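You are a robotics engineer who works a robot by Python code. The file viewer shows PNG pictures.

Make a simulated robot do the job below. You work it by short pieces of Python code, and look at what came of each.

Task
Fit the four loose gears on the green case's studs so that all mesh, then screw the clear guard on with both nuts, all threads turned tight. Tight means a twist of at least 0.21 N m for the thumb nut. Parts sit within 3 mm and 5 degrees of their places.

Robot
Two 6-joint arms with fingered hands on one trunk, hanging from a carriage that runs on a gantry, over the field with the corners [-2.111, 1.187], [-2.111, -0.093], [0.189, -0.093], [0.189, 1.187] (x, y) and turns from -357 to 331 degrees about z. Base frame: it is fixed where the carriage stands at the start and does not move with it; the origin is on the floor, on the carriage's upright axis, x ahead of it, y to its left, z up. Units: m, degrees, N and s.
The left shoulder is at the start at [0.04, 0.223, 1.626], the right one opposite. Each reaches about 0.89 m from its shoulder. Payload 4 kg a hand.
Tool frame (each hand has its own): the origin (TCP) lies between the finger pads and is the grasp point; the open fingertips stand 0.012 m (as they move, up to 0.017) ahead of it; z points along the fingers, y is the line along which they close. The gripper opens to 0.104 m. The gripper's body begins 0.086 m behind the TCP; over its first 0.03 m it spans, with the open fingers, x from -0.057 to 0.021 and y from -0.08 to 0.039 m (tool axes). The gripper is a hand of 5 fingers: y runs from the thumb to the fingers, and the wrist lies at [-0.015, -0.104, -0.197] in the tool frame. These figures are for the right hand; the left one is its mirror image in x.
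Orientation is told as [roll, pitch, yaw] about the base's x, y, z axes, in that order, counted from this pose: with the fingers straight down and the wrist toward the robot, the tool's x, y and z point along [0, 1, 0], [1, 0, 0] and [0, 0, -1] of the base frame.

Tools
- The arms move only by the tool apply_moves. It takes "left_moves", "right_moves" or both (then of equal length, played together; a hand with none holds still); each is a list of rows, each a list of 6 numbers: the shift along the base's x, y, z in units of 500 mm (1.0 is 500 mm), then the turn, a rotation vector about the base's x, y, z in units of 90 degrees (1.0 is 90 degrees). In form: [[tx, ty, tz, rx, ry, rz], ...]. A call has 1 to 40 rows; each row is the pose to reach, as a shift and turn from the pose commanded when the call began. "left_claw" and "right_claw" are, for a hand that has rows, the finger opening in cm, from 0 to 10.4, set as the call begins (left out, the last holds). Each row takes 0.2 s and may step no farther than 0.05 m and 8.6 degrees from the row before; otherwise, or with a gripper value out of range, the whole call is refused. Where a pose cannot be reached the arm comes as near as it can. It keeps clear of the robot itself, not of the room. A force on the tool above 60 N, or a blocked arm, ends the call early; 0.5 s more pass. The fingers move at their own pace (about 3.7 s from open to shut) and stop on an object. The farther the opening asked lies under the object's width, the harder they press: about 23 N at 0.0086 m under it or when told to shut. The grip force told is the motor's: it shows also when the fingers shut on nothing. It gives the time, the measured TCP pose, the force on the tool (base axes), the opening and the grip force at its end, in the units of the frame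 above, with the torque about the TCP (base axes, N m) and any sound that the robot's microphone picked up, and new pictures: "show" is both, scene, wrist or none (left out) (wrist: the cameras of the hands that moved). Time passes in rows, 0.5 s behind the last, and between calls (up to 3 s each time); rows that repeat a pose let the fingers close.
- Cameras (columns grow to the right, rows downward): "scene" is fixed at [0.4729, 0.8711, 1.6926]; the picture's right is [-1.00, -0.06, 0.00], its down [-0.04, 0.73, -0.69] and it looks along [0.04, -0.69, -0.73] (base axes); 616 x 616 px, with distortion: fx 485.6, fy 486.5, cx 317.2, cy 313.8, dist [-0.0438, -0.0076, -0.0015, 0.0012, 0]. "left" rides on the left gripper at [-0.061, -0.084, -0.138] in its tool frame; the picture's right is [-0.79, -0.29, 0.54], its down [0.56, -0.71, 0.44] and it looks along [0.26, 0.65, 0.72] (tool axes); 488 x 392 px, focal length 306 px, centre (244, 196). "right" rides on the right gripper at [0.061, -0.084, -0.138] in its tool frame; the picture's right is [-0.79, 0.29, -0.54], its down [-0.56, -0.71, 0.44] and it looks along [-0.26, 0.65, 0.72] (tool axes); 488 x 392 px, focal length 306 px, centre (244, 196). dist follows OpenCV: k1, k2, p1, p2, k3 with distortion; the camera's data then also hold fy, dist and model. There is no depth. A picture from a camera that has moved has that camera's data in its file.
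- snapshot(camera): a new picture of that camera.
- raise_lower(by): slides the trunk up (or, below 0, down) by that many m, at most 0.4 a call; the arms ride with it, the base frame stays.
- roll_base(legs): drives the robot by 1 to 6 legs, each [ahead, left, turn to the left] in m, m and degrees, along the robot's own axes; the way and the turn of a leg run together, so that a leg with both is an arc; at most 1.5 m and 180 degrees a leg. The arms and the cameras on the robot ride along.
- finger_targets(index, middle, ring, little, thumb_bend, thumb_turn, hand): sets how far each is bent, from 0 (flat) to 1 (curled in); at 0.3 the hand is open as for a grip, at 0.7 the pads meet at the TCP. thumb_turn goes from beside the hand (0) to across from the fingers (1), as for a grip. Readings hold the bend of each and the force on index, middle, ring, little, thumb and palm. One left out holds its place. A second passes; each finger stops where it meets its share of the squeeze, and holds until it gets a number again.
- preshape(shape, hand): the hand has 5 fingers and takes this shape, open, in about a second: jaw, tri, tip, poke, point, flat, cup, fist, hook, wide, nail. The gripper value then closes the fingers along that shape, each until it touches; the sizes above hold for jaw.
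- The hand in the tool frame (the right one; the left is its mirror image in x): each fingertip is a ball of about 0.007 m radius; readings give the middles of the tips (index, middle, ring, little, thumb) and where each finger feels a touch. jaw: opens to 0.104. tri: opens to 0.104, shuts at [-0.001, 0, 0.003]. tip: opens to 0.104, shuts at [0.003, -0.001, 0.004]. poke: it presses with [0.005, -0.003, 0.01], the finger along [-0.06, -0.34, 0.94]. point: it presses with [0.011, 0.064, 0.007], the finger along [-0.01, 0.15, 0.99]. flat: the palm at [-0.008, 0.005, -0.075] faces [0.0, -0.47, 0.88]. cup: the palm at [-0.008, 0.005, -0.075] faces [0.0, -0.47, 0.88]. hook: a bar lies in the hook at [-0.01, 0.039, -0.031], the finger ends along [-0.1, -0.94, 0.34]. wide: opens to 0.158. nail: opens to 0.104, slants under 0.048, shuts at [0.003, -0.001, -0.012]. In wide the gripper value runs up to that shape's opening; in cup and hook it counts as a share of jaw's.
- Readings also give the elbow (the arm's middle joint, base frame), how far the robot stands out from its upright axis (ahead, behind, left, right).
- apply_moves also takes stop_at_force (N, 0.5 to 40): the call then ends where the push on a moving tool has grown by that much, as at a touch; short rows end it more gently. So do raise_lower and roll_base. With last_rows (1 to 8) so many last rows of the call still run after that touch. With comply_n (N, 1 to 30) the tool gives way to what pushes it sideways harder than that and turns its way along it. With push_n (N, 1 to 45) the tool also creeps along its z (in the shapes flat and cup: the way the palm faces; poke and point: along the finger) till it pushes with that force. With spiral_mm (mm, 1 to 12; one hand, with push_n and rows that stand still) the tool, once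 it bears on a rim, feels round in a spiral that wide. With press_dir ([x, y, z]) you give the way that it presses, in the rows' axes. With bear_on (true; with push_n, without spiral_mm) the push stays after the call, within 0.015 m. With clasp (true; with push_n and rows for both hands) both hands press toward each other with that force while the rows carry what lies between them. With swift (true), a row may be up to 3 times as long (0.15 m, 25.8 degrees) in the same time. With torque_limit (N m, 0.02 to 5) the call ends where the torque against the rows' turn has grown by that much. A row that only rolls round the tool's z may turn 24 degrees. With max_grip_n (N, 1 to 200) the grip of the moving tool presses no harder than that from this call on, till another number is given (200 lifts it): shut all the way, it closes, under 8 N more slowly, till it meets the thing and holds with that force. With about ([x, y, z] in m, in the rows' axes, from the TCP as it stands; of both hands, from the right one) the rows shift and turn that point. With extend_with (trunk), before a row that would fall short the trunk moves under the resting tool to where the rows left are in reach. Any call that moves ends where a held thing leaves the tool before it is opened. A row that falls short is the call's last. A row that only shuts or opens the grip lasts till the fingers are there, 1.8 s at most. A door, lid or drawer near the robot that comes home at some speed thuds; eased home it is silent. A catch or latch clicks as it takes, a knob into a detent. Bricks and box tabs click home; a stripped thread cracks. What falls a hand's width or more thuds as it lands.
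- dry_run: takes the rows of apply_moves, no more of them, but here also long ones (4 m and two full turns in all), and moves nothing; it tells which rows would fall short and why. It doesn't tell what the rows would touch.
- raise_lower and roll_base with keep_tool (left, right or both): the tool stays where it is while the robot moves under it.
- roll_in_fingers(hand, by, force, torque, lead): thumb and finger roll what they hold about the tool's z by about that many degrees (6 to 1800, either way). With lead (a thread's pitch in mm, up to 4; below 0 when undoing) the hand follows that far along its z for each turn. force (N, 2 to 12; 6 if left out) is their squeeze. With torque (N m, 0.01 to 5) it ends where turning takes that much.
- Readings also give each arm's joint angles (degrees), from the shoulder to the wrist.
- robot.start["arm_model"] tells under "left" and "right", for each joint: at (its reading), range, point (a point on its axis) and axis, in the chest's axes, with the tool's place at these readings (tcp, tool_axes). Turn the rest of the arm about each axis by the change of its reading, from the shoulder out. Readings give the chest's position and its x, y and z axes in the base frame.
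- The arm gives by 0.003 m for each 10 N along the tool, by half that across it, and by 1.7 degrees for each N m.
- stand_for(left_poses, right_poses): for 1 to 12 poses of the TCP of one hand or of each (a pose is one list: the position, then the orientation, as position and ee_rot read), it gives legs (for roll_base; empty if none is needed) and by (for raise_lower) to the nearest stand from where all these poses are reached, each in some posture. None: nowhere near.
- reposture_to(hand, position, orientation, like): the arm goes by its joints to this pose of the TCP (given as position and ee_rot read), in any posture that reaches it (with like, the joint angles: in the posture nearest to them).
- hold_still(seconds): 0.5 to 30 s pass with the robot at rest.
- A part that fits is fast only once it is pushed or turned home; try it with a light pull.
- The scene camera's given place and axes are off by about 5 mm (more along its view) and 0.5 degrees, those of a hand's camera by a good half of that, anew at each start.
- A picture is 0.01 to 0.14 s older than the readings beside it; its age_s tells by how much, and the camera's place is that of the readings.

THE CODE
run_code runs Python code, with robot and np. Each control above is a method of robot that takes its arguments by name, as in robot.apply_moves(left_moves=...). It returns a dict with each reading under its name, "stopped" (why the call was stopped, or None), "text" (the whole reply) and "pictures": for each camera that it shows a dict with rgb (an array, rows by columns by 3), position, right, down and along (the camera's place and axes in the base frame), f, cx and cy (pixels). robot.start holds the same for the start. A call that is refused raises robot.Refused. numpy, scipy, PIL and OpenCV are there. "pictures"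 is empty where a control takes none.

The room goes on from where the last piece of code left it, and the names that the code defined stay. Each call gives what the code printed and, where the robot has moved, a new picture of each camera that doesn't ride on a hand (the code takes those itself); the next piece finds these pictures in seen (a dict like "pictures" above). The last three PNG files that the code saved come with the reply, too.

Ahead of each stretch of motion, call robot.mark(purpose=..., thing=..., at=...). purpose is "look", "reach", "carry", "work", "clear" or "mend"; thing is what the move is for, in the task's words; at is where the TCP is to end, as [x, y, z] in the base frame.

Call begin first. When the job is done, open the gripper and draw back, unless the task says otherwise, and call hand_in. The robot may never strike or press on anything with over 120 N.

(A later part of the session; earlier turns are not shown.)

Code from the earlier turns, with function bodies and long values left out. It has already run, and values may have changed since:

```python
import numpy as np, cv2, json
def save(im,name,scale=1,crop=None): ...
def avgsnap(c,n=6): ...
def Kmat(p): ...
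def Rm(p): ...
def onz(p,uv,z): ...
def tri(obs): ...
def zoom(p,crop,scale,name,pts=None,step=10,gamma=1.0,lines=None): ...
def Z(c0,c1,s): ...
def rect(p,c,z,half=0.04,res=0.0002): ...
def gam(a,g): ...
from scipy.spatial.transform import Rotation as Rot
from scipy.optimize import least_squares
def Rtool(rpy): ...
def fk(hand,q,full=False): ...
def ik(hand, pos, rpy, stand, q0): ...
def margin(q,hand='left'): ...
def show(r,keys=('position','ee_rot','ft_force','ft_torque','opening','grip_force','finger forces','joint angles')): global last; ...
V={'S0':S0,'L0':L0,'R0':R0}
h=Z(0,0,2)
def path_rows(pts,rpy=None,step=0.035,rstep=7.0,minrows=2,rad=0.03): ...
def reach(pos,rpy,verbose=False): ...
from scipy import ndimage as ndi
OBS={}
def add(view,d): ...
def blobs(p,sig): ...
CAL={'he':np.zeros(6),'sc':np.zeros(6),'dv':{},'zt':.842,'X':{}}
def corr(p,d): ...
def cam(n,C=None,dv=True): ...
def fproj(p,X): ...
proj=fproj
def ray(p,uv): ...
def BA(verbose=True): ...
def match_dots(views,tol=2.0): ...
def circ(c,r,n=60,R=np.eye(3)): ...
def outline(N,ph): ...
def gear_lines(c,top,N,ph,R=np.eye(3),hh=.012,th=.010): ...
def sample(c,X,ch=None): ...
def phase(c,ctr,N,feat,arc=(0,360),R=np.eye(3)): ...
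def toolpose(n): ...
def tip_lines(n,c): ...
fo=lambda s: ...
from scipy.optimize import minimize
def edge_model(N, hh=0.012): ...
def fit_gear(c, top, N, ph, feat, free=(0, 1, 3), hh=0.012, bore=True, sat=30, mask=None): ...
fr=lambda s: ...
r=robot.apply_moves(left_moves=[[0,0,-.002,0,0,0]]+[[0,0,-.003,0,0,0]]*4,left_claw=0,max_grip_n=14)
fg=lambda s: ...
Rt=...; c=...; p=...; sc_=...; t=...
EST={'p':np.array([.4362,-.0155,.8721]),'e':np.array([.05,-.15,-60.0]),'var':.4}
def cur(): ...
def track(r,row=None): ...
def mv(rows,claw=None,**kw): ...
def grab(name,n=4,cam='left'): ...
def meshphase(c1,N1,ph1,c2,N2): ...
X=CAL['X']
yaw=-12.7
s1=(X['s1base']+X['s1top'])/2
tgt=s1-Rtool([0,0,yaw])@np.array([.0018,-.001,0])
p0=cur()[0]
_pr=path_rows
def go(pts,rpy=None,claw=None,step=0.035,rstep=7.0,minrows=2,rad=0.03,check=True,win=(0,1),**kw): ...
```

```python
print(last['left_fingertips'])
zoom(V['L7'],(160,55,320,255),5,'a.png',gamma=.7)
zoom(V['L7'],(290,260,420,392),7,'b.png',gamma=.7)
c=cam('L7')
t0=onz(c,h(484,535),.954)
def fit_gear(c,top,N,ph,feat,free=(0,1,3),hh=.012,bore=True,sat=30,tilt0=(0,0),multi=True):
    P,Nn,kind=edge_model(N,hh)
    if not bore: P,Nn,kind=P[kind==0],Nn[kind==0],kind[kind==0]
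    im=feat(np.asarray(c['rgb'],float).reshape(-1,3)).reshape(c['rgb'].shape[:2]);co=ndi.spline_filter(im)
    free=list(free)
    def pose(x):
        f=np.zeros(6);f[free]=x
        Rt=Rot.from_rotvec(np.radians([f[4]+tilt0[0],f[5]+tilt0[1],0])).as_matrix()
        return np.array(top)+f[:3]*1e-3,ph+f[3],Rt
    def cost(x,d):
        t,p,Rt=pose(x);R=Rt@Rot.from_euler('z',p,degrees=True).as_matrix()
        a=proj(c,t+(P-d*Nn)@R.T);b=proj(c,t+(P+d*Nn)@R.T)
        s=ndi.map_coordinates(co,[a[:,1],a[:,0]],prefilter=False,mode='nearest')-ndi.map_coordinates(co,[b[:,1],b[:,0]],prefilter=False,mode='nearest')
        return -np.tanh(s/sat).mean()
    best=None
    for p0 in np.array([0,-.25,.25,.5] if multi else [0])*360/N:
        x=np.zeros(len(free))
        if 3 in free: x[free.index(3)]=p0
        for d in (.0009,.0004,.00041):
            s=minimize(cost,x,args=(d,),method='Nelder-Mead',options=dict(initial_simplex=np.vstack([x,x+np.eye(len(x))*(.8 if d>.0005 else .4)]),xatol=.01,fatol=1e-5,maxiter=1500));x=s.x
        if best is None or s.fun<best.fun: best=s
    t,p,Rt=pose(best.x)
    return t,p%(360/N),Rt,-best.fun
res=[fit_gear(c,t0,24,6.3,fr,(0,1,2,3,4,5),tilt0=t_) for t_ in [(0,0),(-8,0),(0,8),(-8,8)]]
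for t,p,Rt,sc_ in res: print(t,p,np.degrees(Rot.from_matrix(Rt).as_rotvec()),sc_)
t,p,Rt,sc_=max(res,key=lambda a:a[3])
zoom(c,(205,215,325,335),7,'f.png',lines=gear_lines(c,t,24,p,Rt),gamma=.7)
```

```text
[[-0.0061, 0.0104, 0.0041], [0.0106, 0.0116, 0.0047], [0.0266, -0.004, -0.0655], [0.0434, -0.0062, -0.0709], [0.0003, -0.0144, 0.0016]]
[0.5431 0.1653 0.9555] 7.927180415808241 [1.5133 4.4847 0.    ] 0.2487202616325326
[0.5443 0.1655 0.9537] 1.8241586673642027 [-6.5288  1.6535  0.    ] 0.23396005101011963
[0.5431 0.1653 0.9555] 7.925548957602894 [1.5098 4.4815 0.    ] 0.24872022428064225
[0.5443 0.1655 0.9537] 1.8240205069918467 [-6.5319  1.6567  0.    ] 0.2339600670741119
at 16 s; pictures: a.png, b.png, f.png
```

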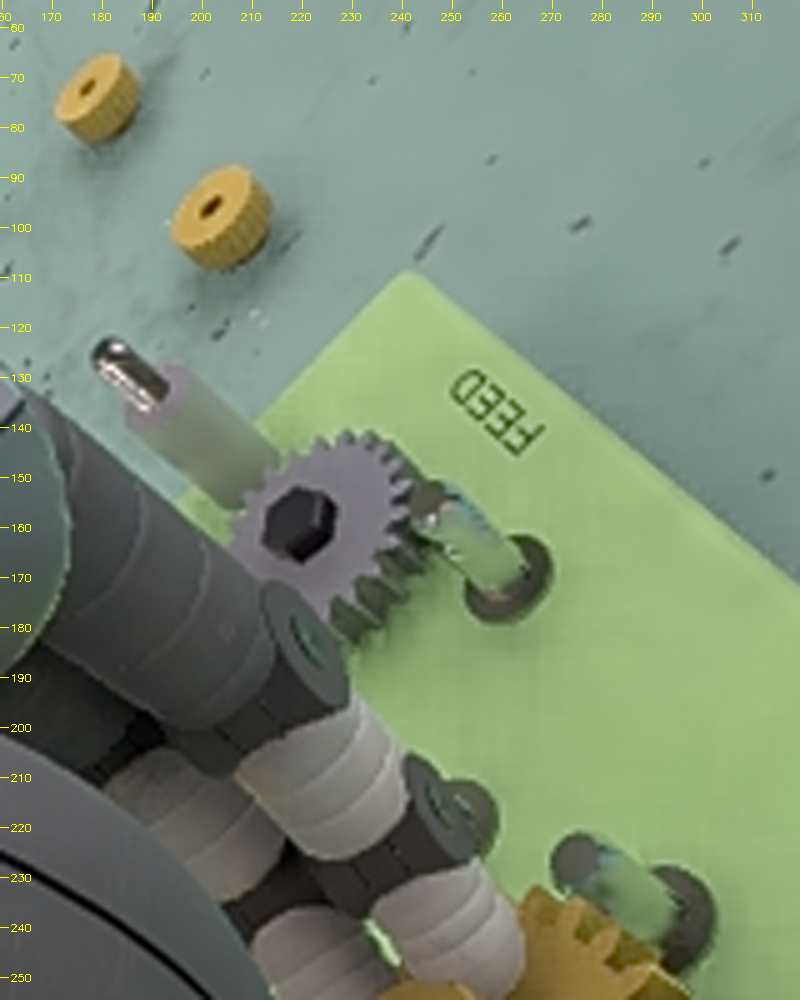

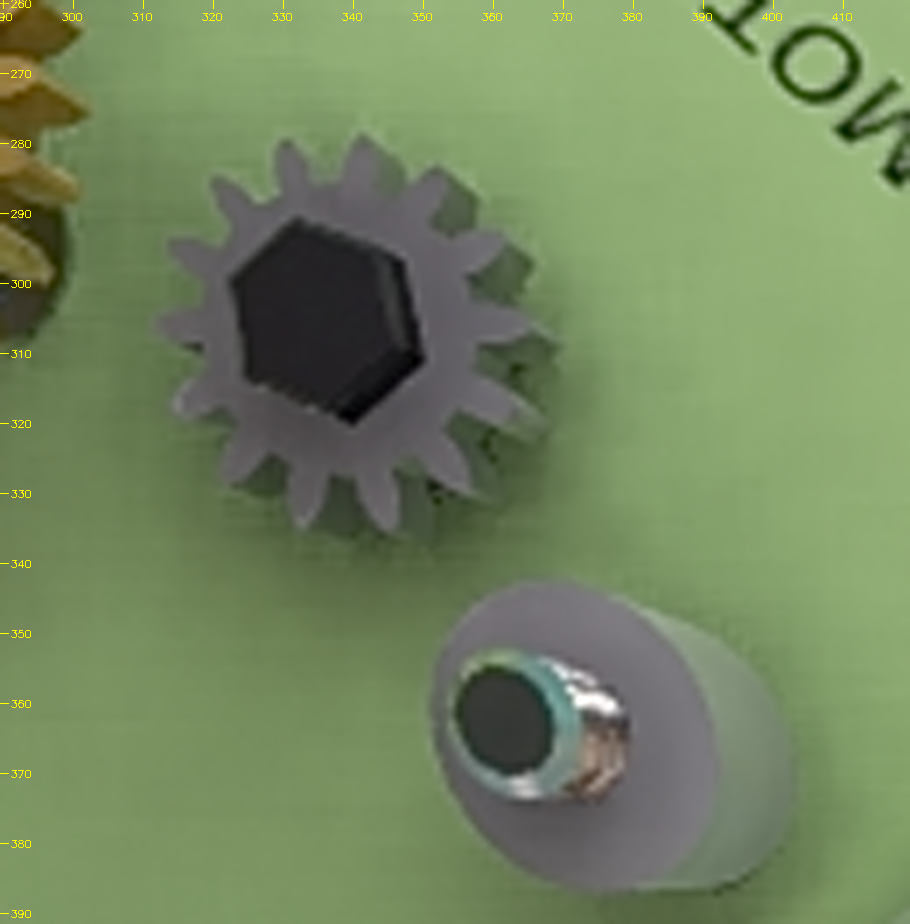

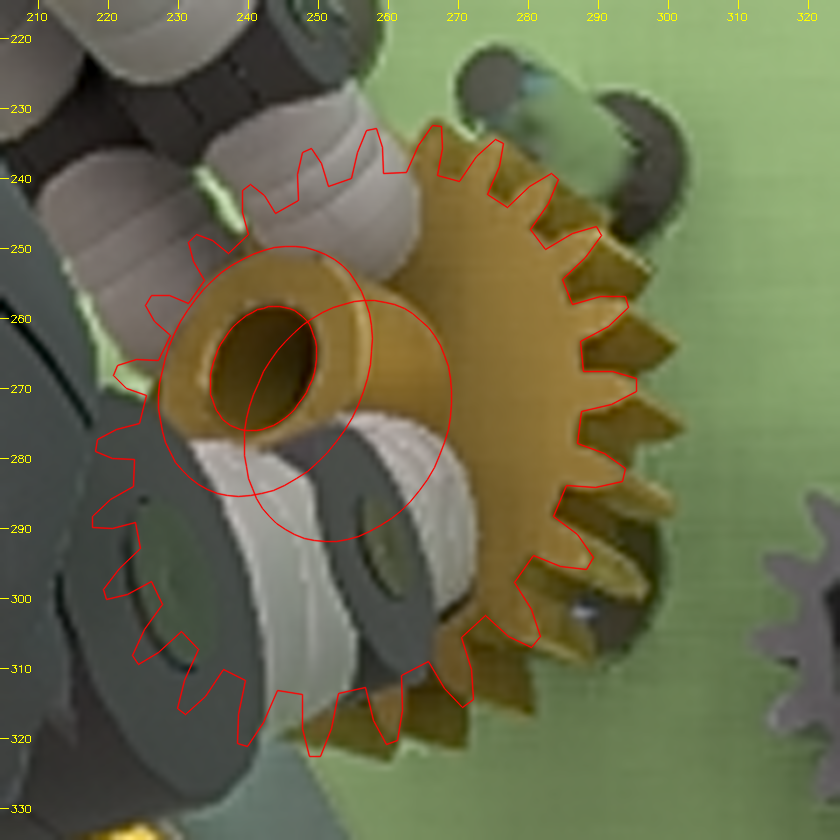

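```python
za=Z(160,55,5);zb=Z(290,260,7)
add('L7',dict(nut2=za(88,88),nut1=za(211,207),feedhex=za(293,520),s4base=za(509,579),s2top=za(576,860),s4top=za(428,502),p2top=za(111,358),motorhex=zb(313,316),p1top=zb(512,723)))
# looser prior on each view: the readings are noisy by about 1 mm
import types
SIGV=np.r_[[.001]*3,[.002]*3]
def BA(verbose=True):
    names=[k for k,o in OBS.items() if len(o)>=2]
    views=sorted({v for k in names for v in OBS[k]});lv=[v for v in views if v[0]=='L']
    X0=np.array([CAL['X'][k] if k in CAL['X'] else (onz(cam(list(OBS[k])[0]),list(OBS[k].values())[0],CAL['zt']) if k.startswith('dot') else tri([(cam(v),uv) for v,uv in OBS[k].items()])[0]) for k in names])
    isdot=np.array([k.startswith('dot') for k in names])
    idx={v:[i for i,k in enumerate(names) if v in OBS[k]] for v in views}
    uvs={v:np.array([OBS[names[i]][v] for i in idx[v]]) for v in views}
    sg=np.array([.25 if k.startswith('dot') else (.6 if (k.endswith('top') and k[0] in 'sp') or k.startswith('bolt') or k=='knob' else .3) for k in names])
    n0=13+6*len(lv)
    def un(x):
        C={'he':x[:6],'sc':x[6:12],'zt':x[12],'dv':{v:x[13+6*i:19+6*i] for i,v in enumerate(lv)}}
        return C,x[n0:].reshape(-1,3)
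    def f(x):
        C,X=un(x);r=[]
        for v in views:
            e=(fproj(cam(v,C),X[idx[v]])-uvs[v])/sg[idx[v],None]
            n=np.linalg.norm(e,axis=1,keepdims=True)+1e-9
            r.append((e*np.sqrt(4*np.log1p(n*n/4))/n).ravel())
        r.append((X[isdot,2]-C['zt'])/.00005)
        r.append(C['he']/np.r_[[.002]*3,[.004]*3]);r.append(C['sc']/np.r_[.004,.004,.008,[.007]*3])
        for v in lv: r.append(C['dv'][v]/SIGV)
        return np.concatenate(r)
    x=np.r_[CAL['he'],CAL['sc'],CAL['zt'],np.concatenate([CAL['dv'].get(v,np.zeros(6)) for v in lv]),X0.ravel()]
    rowpt=np.r_[np.concatenate([np.repeat(idx[v],2) for v in views]),np.nonzero(isdot)[0]].astype(int)
    for it in range(40):
        r0=f(x);J=np.zeros((len(r0),len(x)))
        for j in range(n0):
            y=x.copy();y[j]+=1e-7;J[:,j]=(f(y)-r0)/1e-7
        for k in range(3):
            y=x.copy();y[n0+k::3]+=1e-7;d=(f(y)-r0)/1e-7
            J[np.arange(len(rowpt)),n0+3*rowpt+k]=d[:len(rowpt)]
        H=J.T@J;dx=-np.linalg.solve(H,J.T@r0);s=1
        while s>1e-3 and (f(x+s*dx)**2).sum()>(r0**2).sum(): s/=2
        x=x+s*dx
        if np.abs(s*dx).max()<2e-6: break
    C,X=un(x);CAL.update(C);CAL['X']={k:X[i] for i,k in enumerate(names)}
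    sd=np.sqrt(np.diag(np.linalg.inv(H)))
    if verbose:
        print('he',C['he'][:3]*1e3,np.degrees(C['he'][3:]),'zt',C['zt'],sd[12])
        for v in views:
            e=np.linalg.norm(fproj(cam(v),X[idx[v]])-uvs[v],axis=1)
            print(v,len(e),'med',round(np.median(e),2),'max',round(e.max(),2),names[idx[v][e.argmax()]],*( [np.round(C['dv'][v][:3]*1e3,2),np.round(np.degrees(C['dv'][v][3:]),2)] if v in lv else []))
DV=['L2','L7','L1','L0','S0','L3','L4']
BA(False);match_dots(DV,1.6);BA()
X=CAL['X']
for k in ['motorhex','s1base','s1top','s2base','s2top','s3base','s3top','s4base','s4top','feedhex','p1top','p2top']: print(k,X[k])
FM=np.zeros((392,488),np.uint8)
cv2.fillPoly(FM,[np.array([(218,268),(225,271),(232,276),(243,276),(252,271),(262,273),(273,284),(275,298),(269,313),(246,322),(243,335),(200,345),(150,345),(150,268)]),],1)
cv2.fillPoly(FM,[np.array([(150,180),(240,200),(259,222),(267,245),(263,255),(255,257),(247,250),(238,252),(229,264),(225,272),(150,270)])],1)
def vis_edges(N,camg,hh=.012,th=.010):
    o=outline(N,0);poly=(o[:-1,:2]*1000).astype(np.float32);P=[];D=[]
    for a,b in zip(o[:-1],o[1:]):
        L=np.linalg.norm(b-a);n=max(1,int(round(L/.0009)))
        for t in (np.arange(n)+.5)/n:
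            for z in (-hh,-hh-th): P.append(a+(b-a)*t+[0,0,z]);D.append((b-a)/L)
    m=len(o)-1
    for i in range(m):
        v=(o[i]-camg)[:2];a=(o[i]-o[(i-1)%m])[:2];b=(o[(i+1)%m]-o[i])[:2];cr=lambda p,q:p[0]*q[1]-p[1]*q[0]
        if cr(a,b)>0 and cr(v,a)*cr(v,b)<0:
            for z in np.linspace(-hh-.001,-hh-th+.001,7): P.append(o[i]+[0,0,z]);D.append([0,0,1])
    for a in np.linspace(0,2*np.pi,48,endpoint=False):
        e=np.array([np.cos(a),np.sin(a),0])
        for r in (.005,.005,.010): P.append(r*e);D.append([-e[1],e[0],0])
    P=np.array(P);D=np.array(D);ok=np.ones(len(P),bool)
    for i,p in enumerate(P):
        v=camg-p;v=v/v[2]
        for z in np.arange(p[2]+.0005,0,.0007):
            q=p+v*(z-p[2])
            if (z<-hh and cv2.pointPolygonTest(poly,(float(q[0]*1000),float(q[1]*1000)),True)>.03) or (z>=-hh and np.hypot(q[0],q[1])<.010): ok[i]=False;break
    return P[ok],D[ok]
def fit2(c,top,N,ph,tilt0=(0,0),free=(0,1,2,3,4,5),mask=None,sat=.25,name=None,zprior=None,gamma=.7):
    im=np.log(np.asarray(c['rgb'],float)+15);co=[ndi.spline_filter(im[...,k]) for k in range(3)];free=list(free)
    def pose(x):
        f=np.zeros(6);f[free]=x
        Rt=Rot.from_rotvec(np.radians([f[4]+tilt0[0],f[5]+tilt0[1],0])).as_matrix()
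        v=np.array(top)-c['position'];v=v/v[2]
        return np.array(top)+np.array([f[0],f[1],0])*1e-3+v*f[2]*1e-3,ph+f[3],Rt
    x=np.zeros(len(free))
    for d in (1.2,.7,.7):
        t,p,Rt=pose(x);R=Rt@Rot.from_euler('z',p,degrees=True).as_matrix()
        P,D=vis_edges(N,R.T@(c['position']-t));uv=proj(c,t+P@R.T);dd=proj(c,t+(P+D*1e-4)@R.T)-uv
        nn=np.c_[dd[:,1],-dd[:,0]];nn/=np.linalg.norm(nn,axis=1,keepdims=True)
        ok=(uv[:,0]>1)&(uv[:,0]<im.shape[1]-2)&(uv[:,1]>1)&(uv[:,1]<im.shape[0]-2)
        if mask is not None: ok&=ndi.map_coordinates(mask,[uv[:,1],uv[:,0]],order=0)==0
        P,nn=P[ok],nn[ok]
        def cost(x):
            t,p,Rt=pose(x);R=Rt@Rot.from_euler('z',p,degrees=True).as_matrix();uv=proj(c,t+P@R.T);q=np.vstack([uv+d*nn,uv-d*nn])
            s=np.array([ndi.map_coordinates(k,[q[:,1],q[:,0]],prefilter=False,mode='nearest') for k in co]);s=s[:,:len(P)]-s[:,len(P):]
            s=s+2*(s-s.mean(0))
            return -np.tanh(np.linalg.norm(s,axis=0)/1.7/sat).mean()
        s=minimize(cost,x,method='Nelder-Mead',options=dict(initial_simplex=np.vstack([x,x+np.eye(len(x))*.5]),xatol=.01,fatol=1e-5,maxiter=1500));x=s.x
    t,p,Rt=pose(x);R=Rt@Rot.from_euler('z',p,degrees=True).as_matrix()
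    if name:
        uv=proj(c,t+P@R.T);lo=np.maximum(uv.min(0).astype(int)-10,0);hi=uv.max(0).astype(int)+10;sc=int(850/max(hi-lo))
        zoom(c,(lo[0],lo[1],hi[0],hi[1]),sc,name,lines=[[q,q+.05] for q in uv],gamma=gamma)
    return t,p%(360/N),np.degrees(Rot.from_matrix(Rt).as_rotvec())[:2],-s.fun
print('L6',fit2(cam('L6'),onz(cam('L6'),(243,267),.873),24,4,mask=FM))
c=cam('L7')
for t_ in [(0,0),(1.5,4.5)]:
    G=fit2(c,onz(c,h(484,535),.955),24,7.5,t_,mask=FM,name='f.png');print('L7',G)
print('motor',fit_gear(c,X['motorhex']+[0,0,.008],14,1,fg,(0,1,3),bore=False,multi=False)[:2])
print('feed',fit_gear(c,X['feedhex']+[0,0,.008],22,12.5,fg,(0,1,3),bore=False,multi=False)[:2])
```

```text
he [ 0.0922 -2.6309  1.3021] [-0.1787  0.0547  0.0063] zt 0.849407866608246 0.0021136818145638847
L0 131 med 0.1 max 0.9 dot44 [0.07 1.07 0.41] [-0.06 -0.02  0.04]
L1 81 med 0.11 max 0.8 p1top [-0.01 -1.28 -0.21] [-0.01 -0.04 -0.05]
L2 45 med 0.11 max 0.7 dot4 [-1.17 -0.55  0.31] [-0.04  0.02  0.09]
L3 14 med 0.08 max 0.31 dot19 [-0.17  0.42  0.37] [-0.02 -0.    0.  ]
L4 4 med 0.06 max 0.12 orange_top [ 0.58 -0.4  -0.69] [0.   0.05 0.01]
L7 33 med 0.07 max 0.51 s2top [0.73 0.08 0.14] [ 0.08  0.02 -0.09]
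S0 124 med 0.1 max 0.83 dot81
motorhex [0.5111 0.1452 0.9092]
s1base [0.5411 0.1686 0.8947]
s1top [0.5409 0.1686 0.9193]
s2base [0.5711 0.1417 0.8947]
s2top [0.5712 0.1417 0.9199]
s3base [0.6125 0.1583 0.8951]
s3top [0.6117 0.1581 0.9202]
s4base [0.6446 0.1224 0.8946]
s4top [0.6435 0.1226 0.9213]
feedhex [0.6808 0.1438 0.9099]
p1top [0.476  0.1474 0.9376]
p2top [0.7238 0.1478 0.9373]
L6 (array([ 0.4397, -0.0145,  0.8716]), np.float64(3.7086604737891142), array([0.2409, 0.1449]), np.float64(0.9714465097261771))
L7 (array([0.5439, 0.1657, 0.9522]), np.float64(6.299041929177444), array([0.425 , 1.2054]), np.float64(0.945088344601011))
L7 (array([0.5439, 0.1657, 0.9522]), np.float64(6.296569928186869), array([0.4176, 1.2026]), np.float64(0.9450889359473649))
motor (array([0.511 , 0.1449, 0.9172]), np.float64(0.025116354355146697))
feed (array([0.6805, 0.1436, 0.9179]), np.float64(12.698701767883291))
at 16 s; pictures: f.png
```

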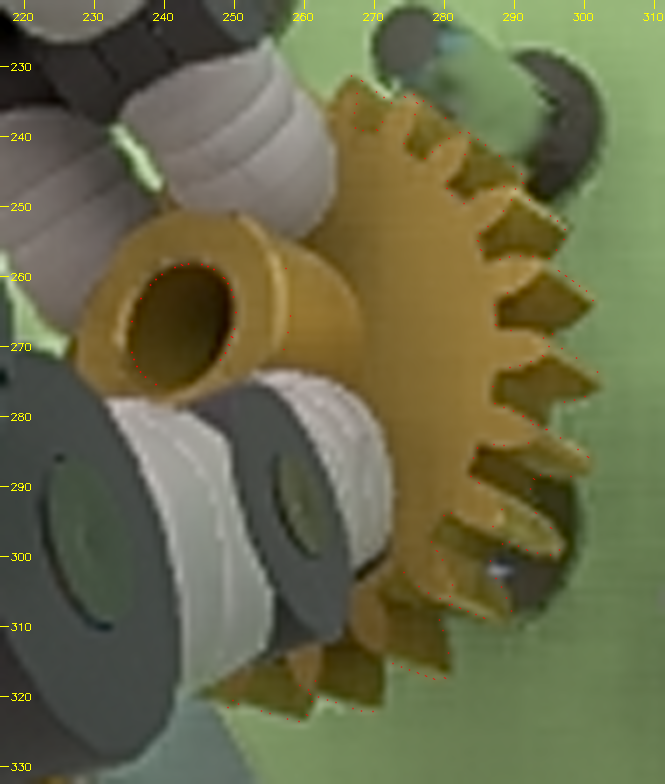

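```python
ZC=.894
c7=cam('L7')
PATCH={'tx_m1':(onz(c7,h(778,502),ZC),.011),'tx_m2':(onz(c7,h(824,548),ZC),.011),'tx_f':(onz(c7,h(517,275),ZC),.017)}
PATCH={k:(Xp,hf,rect(c7,Xp,ZC,hf,.0002).mean(2)) for k,(Xp,hf) in PATCH.items()}
def hp(a): return (ndi.gaussian_filter(a,2)-ndi.gaussian_filter(a,14)).astype(np.float32)
def match_patches(n,thr=.7):
    c=cam(n)
    for k,(Xp,hf,T_) in PATCH.items():
        Xp=CAL['X'].get(k,Xp)
        if ((Xp-c['position'])@c['along'])<.05: continue
        I=rect(c,Xp,Xp[2],hf+.006,.0002).mean(2)
        m=cv2.matchTemplate(hp(I),hp(T_),cv2.TM_CCOEFF_NORMED);_,mx,_,(u,v)=cv2.minMaxLoc(m)
        if mx<thr or not(0<u<m.shape[1]-1 and 0<v<m.shape[0]-1): continue
        du=.5*(m[v,u-1]-m[v,u+1])/(m[v,u-1]-2*m[v,u]+m[v,u+1]);dv=.5*(m[v-1,u]-m[v+1,u])/(m[v-1,u]-2*m[v,u]+m[v+1,u])
        Y=Xp+np.array([(u+du-30),-(v+dv-30),0])*.0002
        OBS.setdefault(k,{})[n]=tuple(proj(c,Y)[0])
for n in ['L0','L1','L2','L7']: match_patches(n,.6)
BA();X=CAL['X'];print({k:(X[k],list(OBS[k])) for k in PATCH})
def locate(n,extra=None):
    CAL['dv'][n]=np.zeros(6);match_patches(n)
    B=blobs(V[n],1.6);dn=[k for k in CAL['X'] if k.startswith('dot')];D=np.array([CAL['X'][k] for k in dn])
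    base=[(CAL['X'][k],OBS[k][n]) for k in OBS if n in OBS[k] and k in CAL['X'] and not k.startswith('dot')]+(extra or [])
    for tol in (4,2,1):
        c=cam(n);uv=proj(c,D);front=(D-c['position'])@c['along']>.05;pairs=list(base)*2
        for b in B:
            d=np.linalg.norm(uv-b[:2],axis=1)+1e3*~front
            if d.min()<tol: pairs.append((D[d.argmin()],b[:2]))
        if not pairs: print('no features');return cam(n)
        Xs=np.array([a for a,b in pairs]);U=np.array([b for a,b in pairs])
        f=lambda x:np.r_[((proj(corr(V[n],CAL['he']+x*SIGV),Xs)-U)/.2).ravel(),x]
        s=least_squares(f,CAL['dv'][n]/SIGV,loss='soft_l1',f_scale=2);CAL['dv'][n]=s.x*SIGV
    e=np.linalg.norm(proj(cam(n),Xs)-U,axis=1)
    print('locate',n,'case pts',len(base),'dots',len(pairs)-2*len(base),'med',np.round(np.median(e),2),'max',np.round(e.max(),2),CAL['dv'][n][:3]*1e3,np.degrees(CAL['dv'][n][3:]))
    return cam(n)
def rel(d,rv=(0,0,0),n=2,**kw):
    return mv([list(np.array(d)/.5*(i+1)/n)+list(np.array(rv)/90*(i+1)/n) for i in range(n)],**kw)
s1=(X['s1base']+X['s1top'])/2;phT=meshphase(X['motorhex'],14,0.2,s1,24);print(s1,phT)
G=fit2(cam('L7'),G[0],24,G[1],G[2],mask=FM);print(G)
rel([s1[0]-G[0][0],s1[1]-G[0][1],-.006],[-G[2][0],-G[2][1],phT-G[1]],3)
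grab('L8');c=locate('L8')
G=fit2(c,onz(c,h(484,535),.946),24,phT,mask=FM,name='f.png');print(G,G[0]-s1)
```

```text
he [ 0.1105 -2.6302  1.3085] [-0.167   0.0643  0.007 ] zt 0.8493608146340821 0.0021132562113794348
L0 133 med 0.1 max 0.91 dot44 [0.11 0.97 0.36] [-0.07 -0.03  0.04]
L1 84 med 0.1 max 0.83 dot88 [-0.03 -1.27 -0.21] [-0.01 -0.05 -0.05]
L2 48 med 0.11 max 0.71 dot4 [-1.11 -0.52  0.32] [-0.04  0.01  0.1 ]
L3 14 med 0.08 max 0.31 dot19 [-0.14  0.41  0.36] [-0.02 -0.    0.  ]
L4 4 med 0.06 max 0.12 orange_top [ 0.58 -0.43 -0.7 ] [0.01 0.05 0.01]
L7 36 med 0.07 max 0.54 s2top [0.61 0.19 0.2 ] [ 0.09  0.04 -0.09]
S0 124 med 0.1 max 0.82 dot81
{'tx_m1': (array([0.5189, 0.1004, 0.8938]), ['L0', 'L1', 'L2', 'L7']), 'tx_m2': (array([0.5009, 0.1015, 0.8937]), ['L0', 'L1', 'L2', 'L7']), 'tx_f': (array([0.68  , 0.1022, 0.894 ]), ['L1', 'L2', 'L7'])}
[0.541  0.1685 0.907 ] 7.505807074680149
(array([0.544 , 0.1657, 0.9521]), np.float64(6.264050667016076), array([0.3977, 1.187 ]), np.float64(0.9450864328704064))
t 16.7 stopped: None
  position [0.5403, 0.1651, 0.9487]; ee_rot [-0.3, -1.2, -11.5]; ft_force [0.0, -1.0, -1.5]; ft_torque [-0.01, 0.03, 0.0]; opening 0.013; grip_force 13.7; finger forces [4.7, 7.2, 0.1, 0.1, 11.6, 0.0]; joint angles [-7.0, 17.0, 0.0, 111.4, 13.0, -65.5, 7.3]
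  extra {'left_touch': [[-0.0035, 0.0066, 0.004], [0.0082, 0.0082, 0.0025], None, None, [0.0005, -0.0105, 0.0033]], "left joints allow a turn about the tool's z of": [110.0, -120.0]}
  est [0.5397 0.1667 0.9482] [ -0.2196  -1.3185 -11.4404]
locate L8 case pts 3 dots 26 med 0.1 max 0.64 [-0.7346  0.9046  0.6995] [ 0.0334 -0.0346 -0.0218]
(array([0.5411, 0.1694, 0.947 ]), np.float64(7.357050494836737), array([0.2376, 0.5494]), np.float64(0.9518383210513193)) [0.0001 0.0009 0.0399]
at 17 s; pictures: scene, f.png
```

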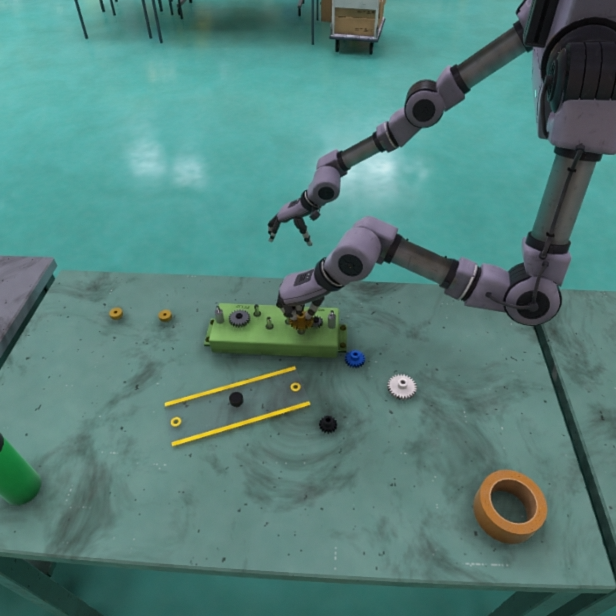

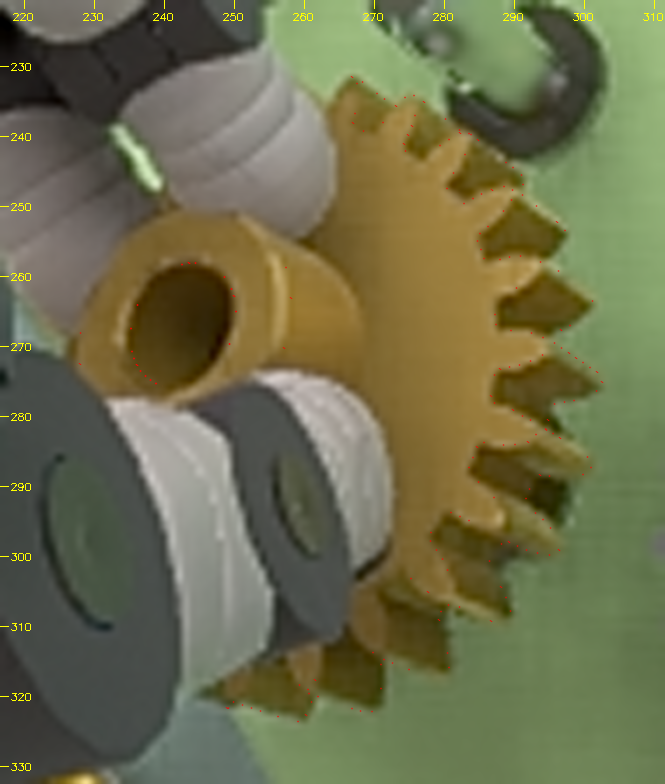

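```python
def insert(dxy,depth,step=.0025,rv=(0,0,0),force=4):
    n=int(np.ceil(depth/step))
    rows=[[dxy[0]/.5,dxy[1]/.5,-depth*(i+1)/n/.5]+list(np.array(rv)/90) for i in range(n)]
    return mv(rows,stop_at_force=force)
insert([0,-.0007],.0305)
grab('L9');c=locate('L9')
G=fit2(c,onz(c,h(484,535),cur()[0][2]-.001),24,phT,mask=FM,name='f.png');print(G,G[0]-s1)
zoom(c,(190,180,390,340),5,'l.png',gamma=.7)
```

```text
t 19.1 stopped: stopped in row 10 (left hand): the force on the tool changed by as much as was asked; the commanded pose now lies on the row's line, as far along as the tool got
  position [0.5391, 0.1662, 0.9311]; ee_rot [-0.4, -1.2, -11.6]; ft_force [2.0, -2.4, -2.4]; ft_torque [-0.02, 0.02, 0.0]; opening 0.0131; grip_force 13.8; finger forces [6.2, 7.7, 0.0, 0.1, 11.3, 0.1]; joint angles [-7.2, 16.3, 0.0, 108.5, 12.8, -62.6, 6.4]
  extra {'left_touch': [[-0.0027, 0.0072, 0.0038], [0.0072, 0.0081, 0.0031], None, None, [0.0006, -0.0098, 0.0022]], "left joints allow a turn about the tool's z of": [110.0, -130.0], 'stopped in row 10 (left hand)': "the force on the tool changed by as much as was asked; the commanded pose now lies on the row's line, as far along as the tool got"}
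  est [0.5391 0.1662 0.9311] [ -0.4  -1.2 -11.6]
locate L9 case pts 3 dots 23 med 0.07 max 0.46 [0.3556 0.1582 0.7265] [ 0.0023 -0.0015 -0.0213]
(array([0.5411, 0.1695, 0.9298]), np.float64(7.294689841434712), array([-2.737 ,  0.1111]), np.float64(0.9602534419125738)) [0.0002 0.001  0.0228]
at 19 s; pictures: scene, f.png, l.png
```

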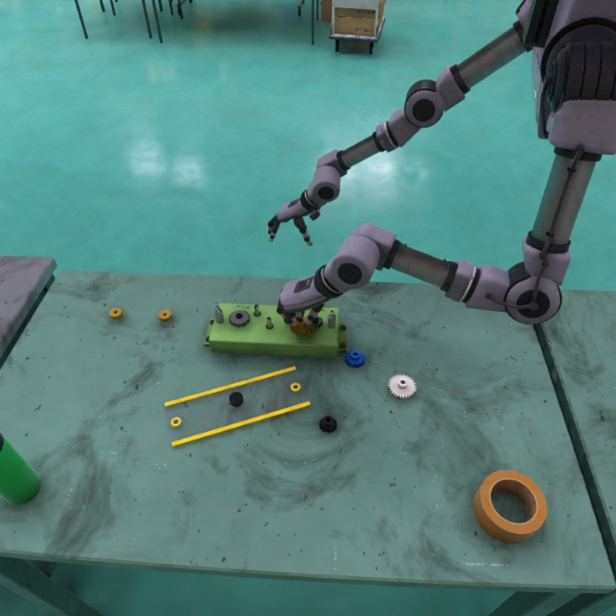

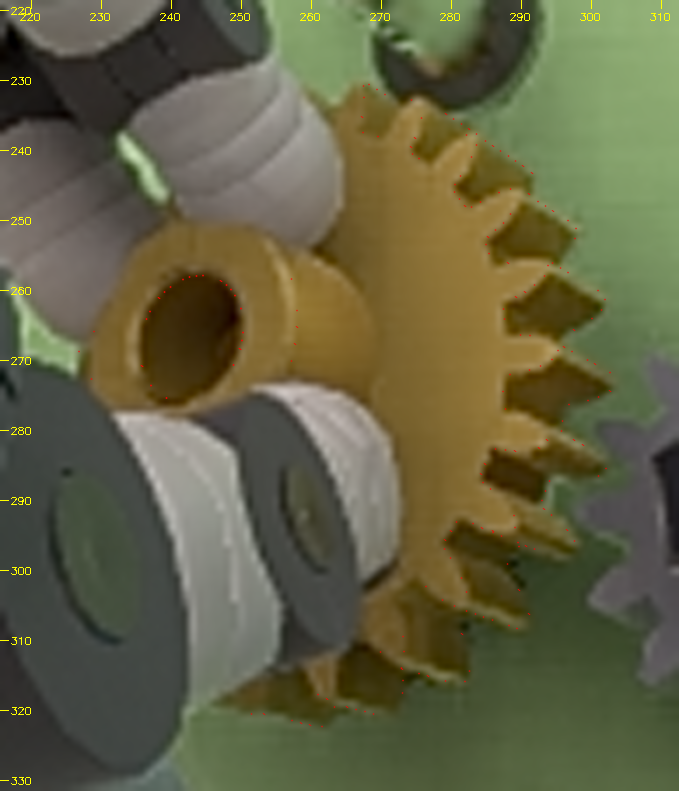

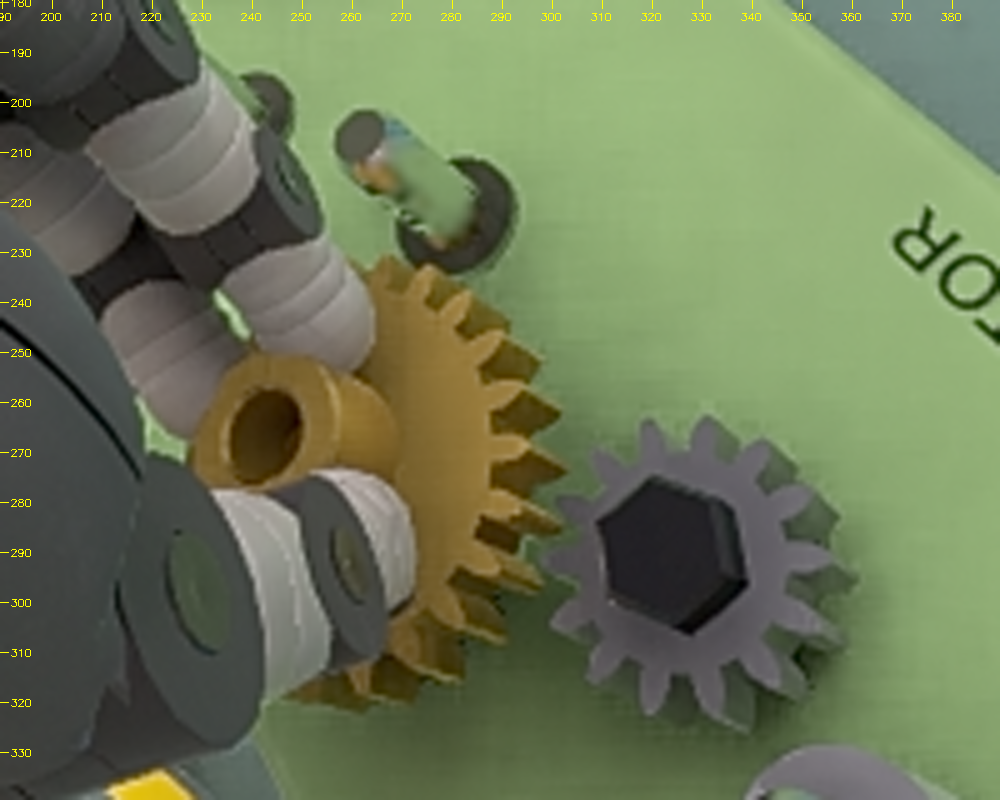

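```python
insert([.0004,-.001],.0135,step=.002,force=6)
grab('L10');c=locate('L10')
G=fit2(c,onz(c,h(484,535),cur()[0][2]-.001),24,phT,mask=FM);print(G,G[0]-s1)
zoom(c,(190,180,390,340),5,'l.png',gamma=.7)
```

```text
t 20.8 stopped: None
  position [0.539, 0.1653, 0.9183]; ee_rot [-0.3, -1.2, -11.7]; ft_force [1.1, -2.1, -0.5]; ft_torque [0.02, 0.02, 0.0]; opening 0.0131; grip_force 14.4; finger forces [5.5, 7.8, 0.1, 0.1, 11.3, 0.1]; joint angles [-7.3, 15.4, 0.0, 106.5, 12.3, -60.6, 5.5]
  extra {'left_touch': [[-0.0031, 0.0073, 0.0043], [0.0081, 0.0073, 0.0034], None, None, [0.0018, -0.0103, 0.0028]], "left joints allow a turn about the tool's z of": [120.0, -130.0]}
  est [0.5392 0.1653 0.918 ] [ -0.3495  -1.2    -11.6505]
locate L10 case pts 3 dots 23 med 0.07 max 0.6 [-0.8775 -0.4608 -0.4274] [-0.1738 -0.0641  0.0355]
(array([0.5411, 0.1687, 0.9183]), np.float64(5.383876793893904), array([0.1485, 0.9804]), np.float64(0.8842436806594345)) [0.0001 0.0002 0.0113]
at 21 s; pictures: scene, l.png
```

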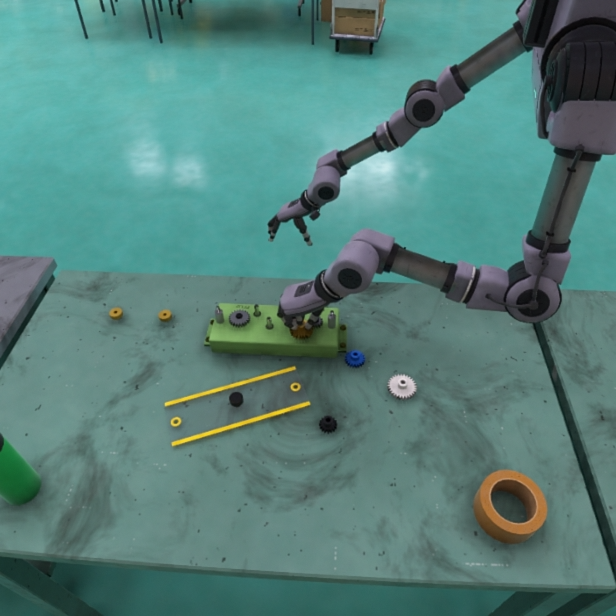

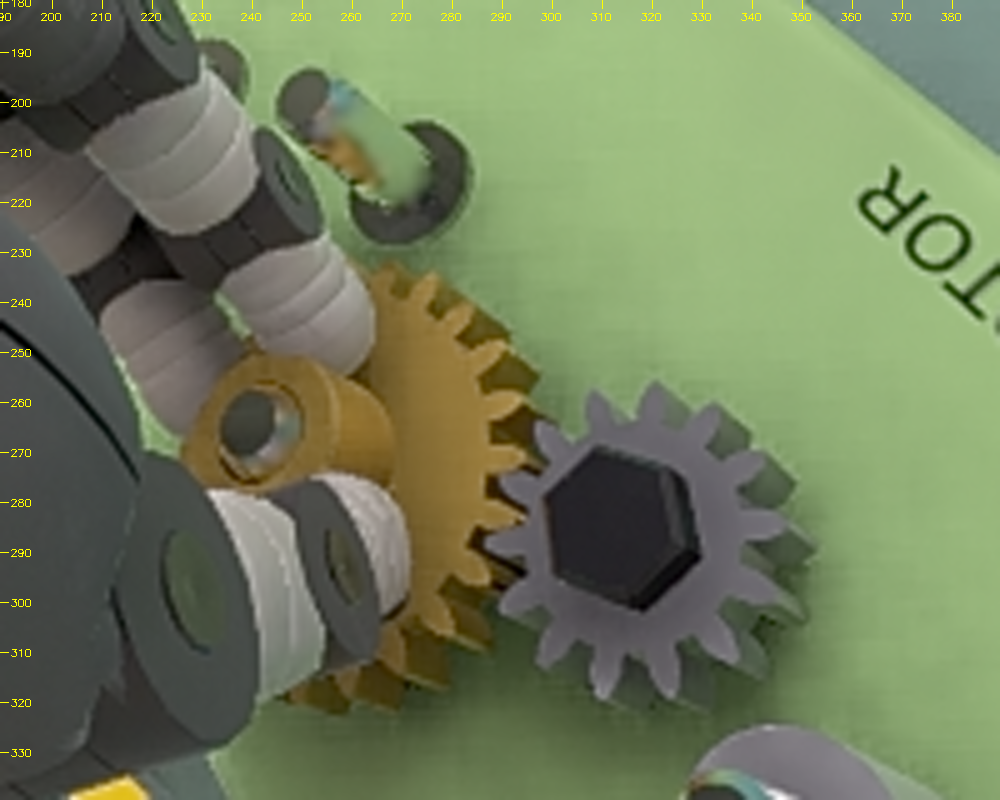

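```python
ST={k:(X[k+'base']*2+X[k+'top'])/3 for k in ['s1','s2','s3','s4']};ST['m']=X['motorhex'];ST['f']=X['feedhex']
print(ST)
def chain(pm):
    out=[pm];seq=[('m',14),('s1',24),('s2',16),('s3',28),('s4',20),('f',22)]
    for (a,Na),(b,Nb) in zip(seq,seq[1:]): out.append(meshphase(ST[a],Na,out[-1],ST[b],Nb))
    return np.array(out)
print(chain(0.2),'feed is 12.7, period',360/22)
print('motor',fit_gear(c,X['motorhex']+[0,0,.008],14,1,fg,(0,1,3),bore=False,multi=False)[:2])
```

```text
{'s1': array([0.541 , 0.1685, 0.9029]), 's2': array([0.5711, 0.1416, 0.9031]), 's3': array([0.6122, 0.1581, 0.9035]), 's4': array([0.6442, 0.1224, 0.9035]), 'm': array([0.5111, 0.1451, 0.9092]), 'f': array([0.6808, 0.1437, 0.9099])}
[ 0.2     7.4346  8.1789 10.2667  5.0619 12.0297] feed is 12.7, period 16.363636363636363
motor (array([0.511 , 0.1451, 0.9172]), np.float64(2.469612849042358))
at 21 s; pictures: none, as the robot has not moved
```

```python
PH=dict(zip(['m','s1','s2','s3','s4','f'],chain(0.2)))
rel([.0002,-.0004,-.002],[0,0,1.8],2,stop_at_force=6)
robot.mark(purpose='clear',thing='orange gear',at=[0.539,0.165,0.95])
mv([[0]*6],claw=2.9)
grab('L11');c=locate('L11')
G=fit2(c,[*ST['s1'][:2],.9175],24,7,mask=FM);print(G)
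zoom(c,(190,180,390,340),4,'a.png',gamma=.7)
b=X['black_top'];print(b)
robot.mark(purpose='reach',thing='black gear',at=[float(b[0]),float(b[1]),0.872])
p0=cur()[0]
go([[p0[0],p0[1],.965],[b[0]+.005,b[1]-.02,.945],[b[0]-.001,b[1]-.002,.892]],[0,0,-10],claw=3.2,step=.04,rad=.03)
grab('L12');save(V['L12']['rgb'],'l.png',2)
```

```text
t 22.0 stopped: stopped in row 2 (left hand): the force on the tool changed by as much as was asked; the commanded pose now lies on the row's line, as far along as the tool got
  position [0.5393, 0.1655, 0.918]; ee_rot [-0.1, -1.2, -10.4]; ft_force [0.0, -2.9, -0.7]; ft_torque [-0.01, 0.02, 0.02]; opening 0.0132; grip_force 14.1; finger forces [5.8, 7.7, 0.1, 0.1, 12.2, 0.0]; joint angles [-7.2, 14.7, 0.0, 106.3, 10.5, -60.7, 6.7]
  extra {'left_touch': [[-0.003, 0.0073, 0.0041], [0.0077, 0.0079, 0.0029], None, None, [0.0017, -0.0109, 0.0034]], "left joints allow a turn about the tool's z of": [120.0, -130.0], 'stopped in row 2 (left hand)': "the force on the tool changed by as much as was asked; the commanded pose now lies on the row's line, as far along as the tool got"}
  est [0.5393 0.1655 0.918 ] [ -0.1  -1.2 -10.4]
t 23.5 stopped: None
  position [0.5395, 0.1666, 0.9178]; ee_rot [0.0, -1.2, -10.4]; ft_force [0.6, -0.3, -0.4]; ft_torque [0.01, -0.01, 0.04]; opening 0.0313; grip_force 0.1; finger forces [0.0, 0.0, 0.0, 0.0, 0.1, 0.0]; joint angles [-7.2, 14.8, 0.0, 106.4, 10.6, -60.6, 6.7]
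  extra {'left_mean force': [0.12, -1.01, -0.01], 'right_mean force': [0.13, 0.02, -0.02], "left joints allow a turn about the tool's z of": [120.0, -130.0]}
  est [0.5394 0.1661 0.9179] [ -0.0495  -1.2    -10.4   ]
locate L11 case pts 3 dots 28 med 0.13 max 0.79 [ 0.4014 -0.8095  1.7026] [0.0065 0.0278 0.0562]
(array([0.5399, 0.1682, 0.92  ]), np.float64(7.991308430265654), array([1.0471, 1.7946]), np.float64(0.8361766121091383))
[0.4745 0.373  0.8714]
t 25.9 stopped: None
  position [0.4725, 0.3708, 0.8913]; ee_rot [-0.2, -0.3, -10.4]; ft_force [0.1, -0.4, 0.0]; ft_torque [0.04, 0.02, -0.03]; opening 0.0329; grip_force 0.1; finger forces [0.1, 0.0, 0.1, 0.1, 0.0, 0.1]; joint angles [-32.1, 52.8, 0.0, 98.4, 37.1, -26.9, 18.3]
  extra {"left joints allow a turn about the tool's z of": [130.0, -150.0]}
  est [0.4731 0.3709 0.8917] [ -0.09    -0.135  -10.1801]
at 26 s; pictures: scene, a.png, l.png
```

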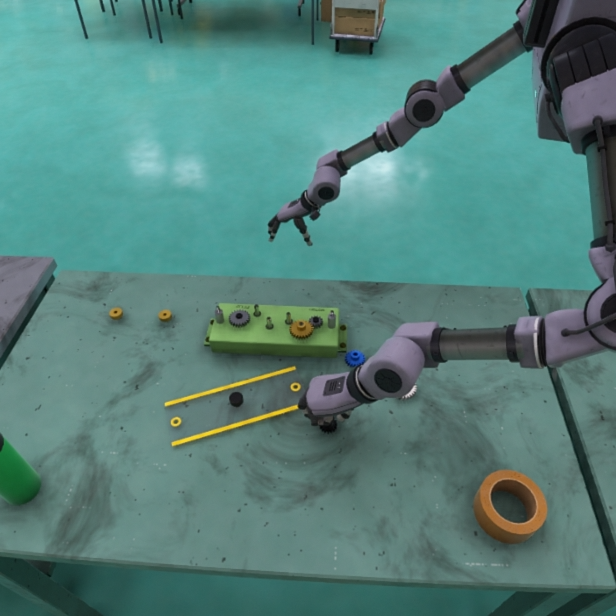

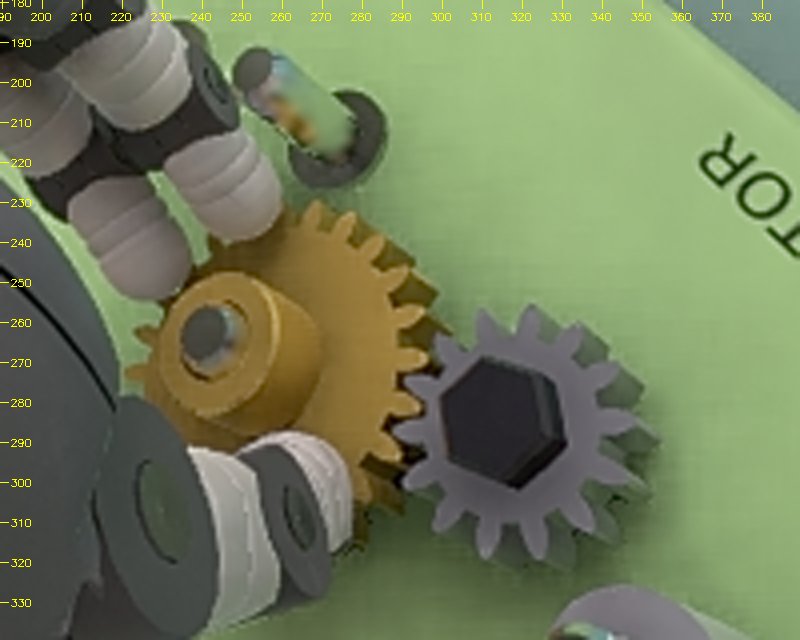

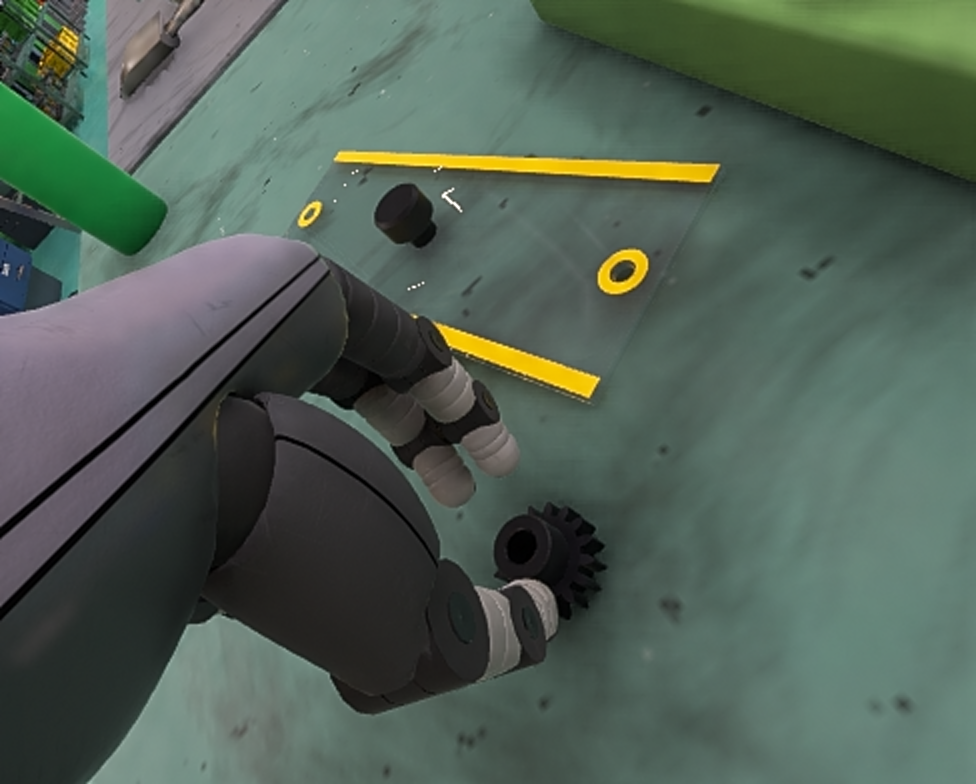

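```python
c6=cam('L6');G6=fit2(c6,onz(c6,(243,267),.8716),24,3.7,mask=FM);GC=Rm(c6)@(G6[0]-c6['position']);print(GC)
add('L12',dict(gring1=h(623,271.5),gring2=h(310,214),black_top=h(522,546)))
c=locate('L12')
FO=np.zeros((392,488),np.uint8)
cv2.fillPoly(FO,[np.array([(218,268),(228,276),(240,290),(262,287),(274,290),(281,303),(280,317),(272,332),(243,345),(150,345),(150,268)])],1)
cv2.fillPoly(FO,[np.array([(150,180),(245,190),(261,222),(258,236),(248,240),(240,238),(238,251),(226,256),(220,252),(220,270),(150,270)])],1)
def fitm(c,top,N,**kw):
    name=kw.pop('name',None)
    g=max([fit2(c,top,N,p,**{**kw,'free':(0,1,3)}) for p in np.arange(5)*72/N],key=lambda a:a[3])
    return fit2(c,g[0],N,g[1],name=name,**kw)
G=fitm(c,onz(c,h(522,546),.8714),16,mask=FO,free=(0,1,3),name='f.png',gamma=.5);print(G)
d=G[0]-Rm(c).T@GC-c['position'];print(d)
print('orange',fit2(cam('L11'),[*ST['s1'][:2],.918],24,7.5,mask=FO,free=(0,1,3)))
assert np.abs(d[:2]).max()<.008
p0=cur()[0]
go([p0+[d[0],d[1],d[2]*.4],p0+d],None,step=.007,stop_at_force=5,check=False)
grab('L13');zoom(V['L13'],(175,190,335,335),5,'l.png',gamma=.55,pts=[(243,267)])
```

```text
[-0.0003  0.0394  0.1689]
locate L12 case pts 3 dots 14 med 0.21 max 0.94 [-0.7569 -0.4946  0.1089] [-0.0599  0.1185 -0.0934]
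(array([0.4743, 0.3731, 0.8714]), np.float64(3.226843403642572), array([0., 0.]), np.float64(0.9399944839001211))
[ 0.0013 -0.0008 -0.0195]
orange (array([0.541 , 0.1687, 0.918 ]), np.float64(6.842661492169277), array([0., 0.]), np.float64(0.8689212104377456))
t 27.2 stopped: None
  position [0.4757, 0.3693, 0.8727]; ee_rot [-0.1, -0.2, -10.4]; ft_force [-0.2, 0.1, 0.0]; ft_torque [-0.02, -0.03, 0.01]; opening 0.0329; grip_force 0.1; finger forces [0.1, 0.1, 0.0, 0.0, 0.0, 0.0]; joint angles [-28.1, 48.4, 0.0, 95.2, 39.0, -28.7, 11.4]
  extra {"left joints allow a turn about the tool's z of": [150.0, -180.0]}
  est [0.4748 0.3698 0.8723] [ -0.0932  -0.1559 -10.2506]
at 27 s; pictures: scene, f.png, l.png
```

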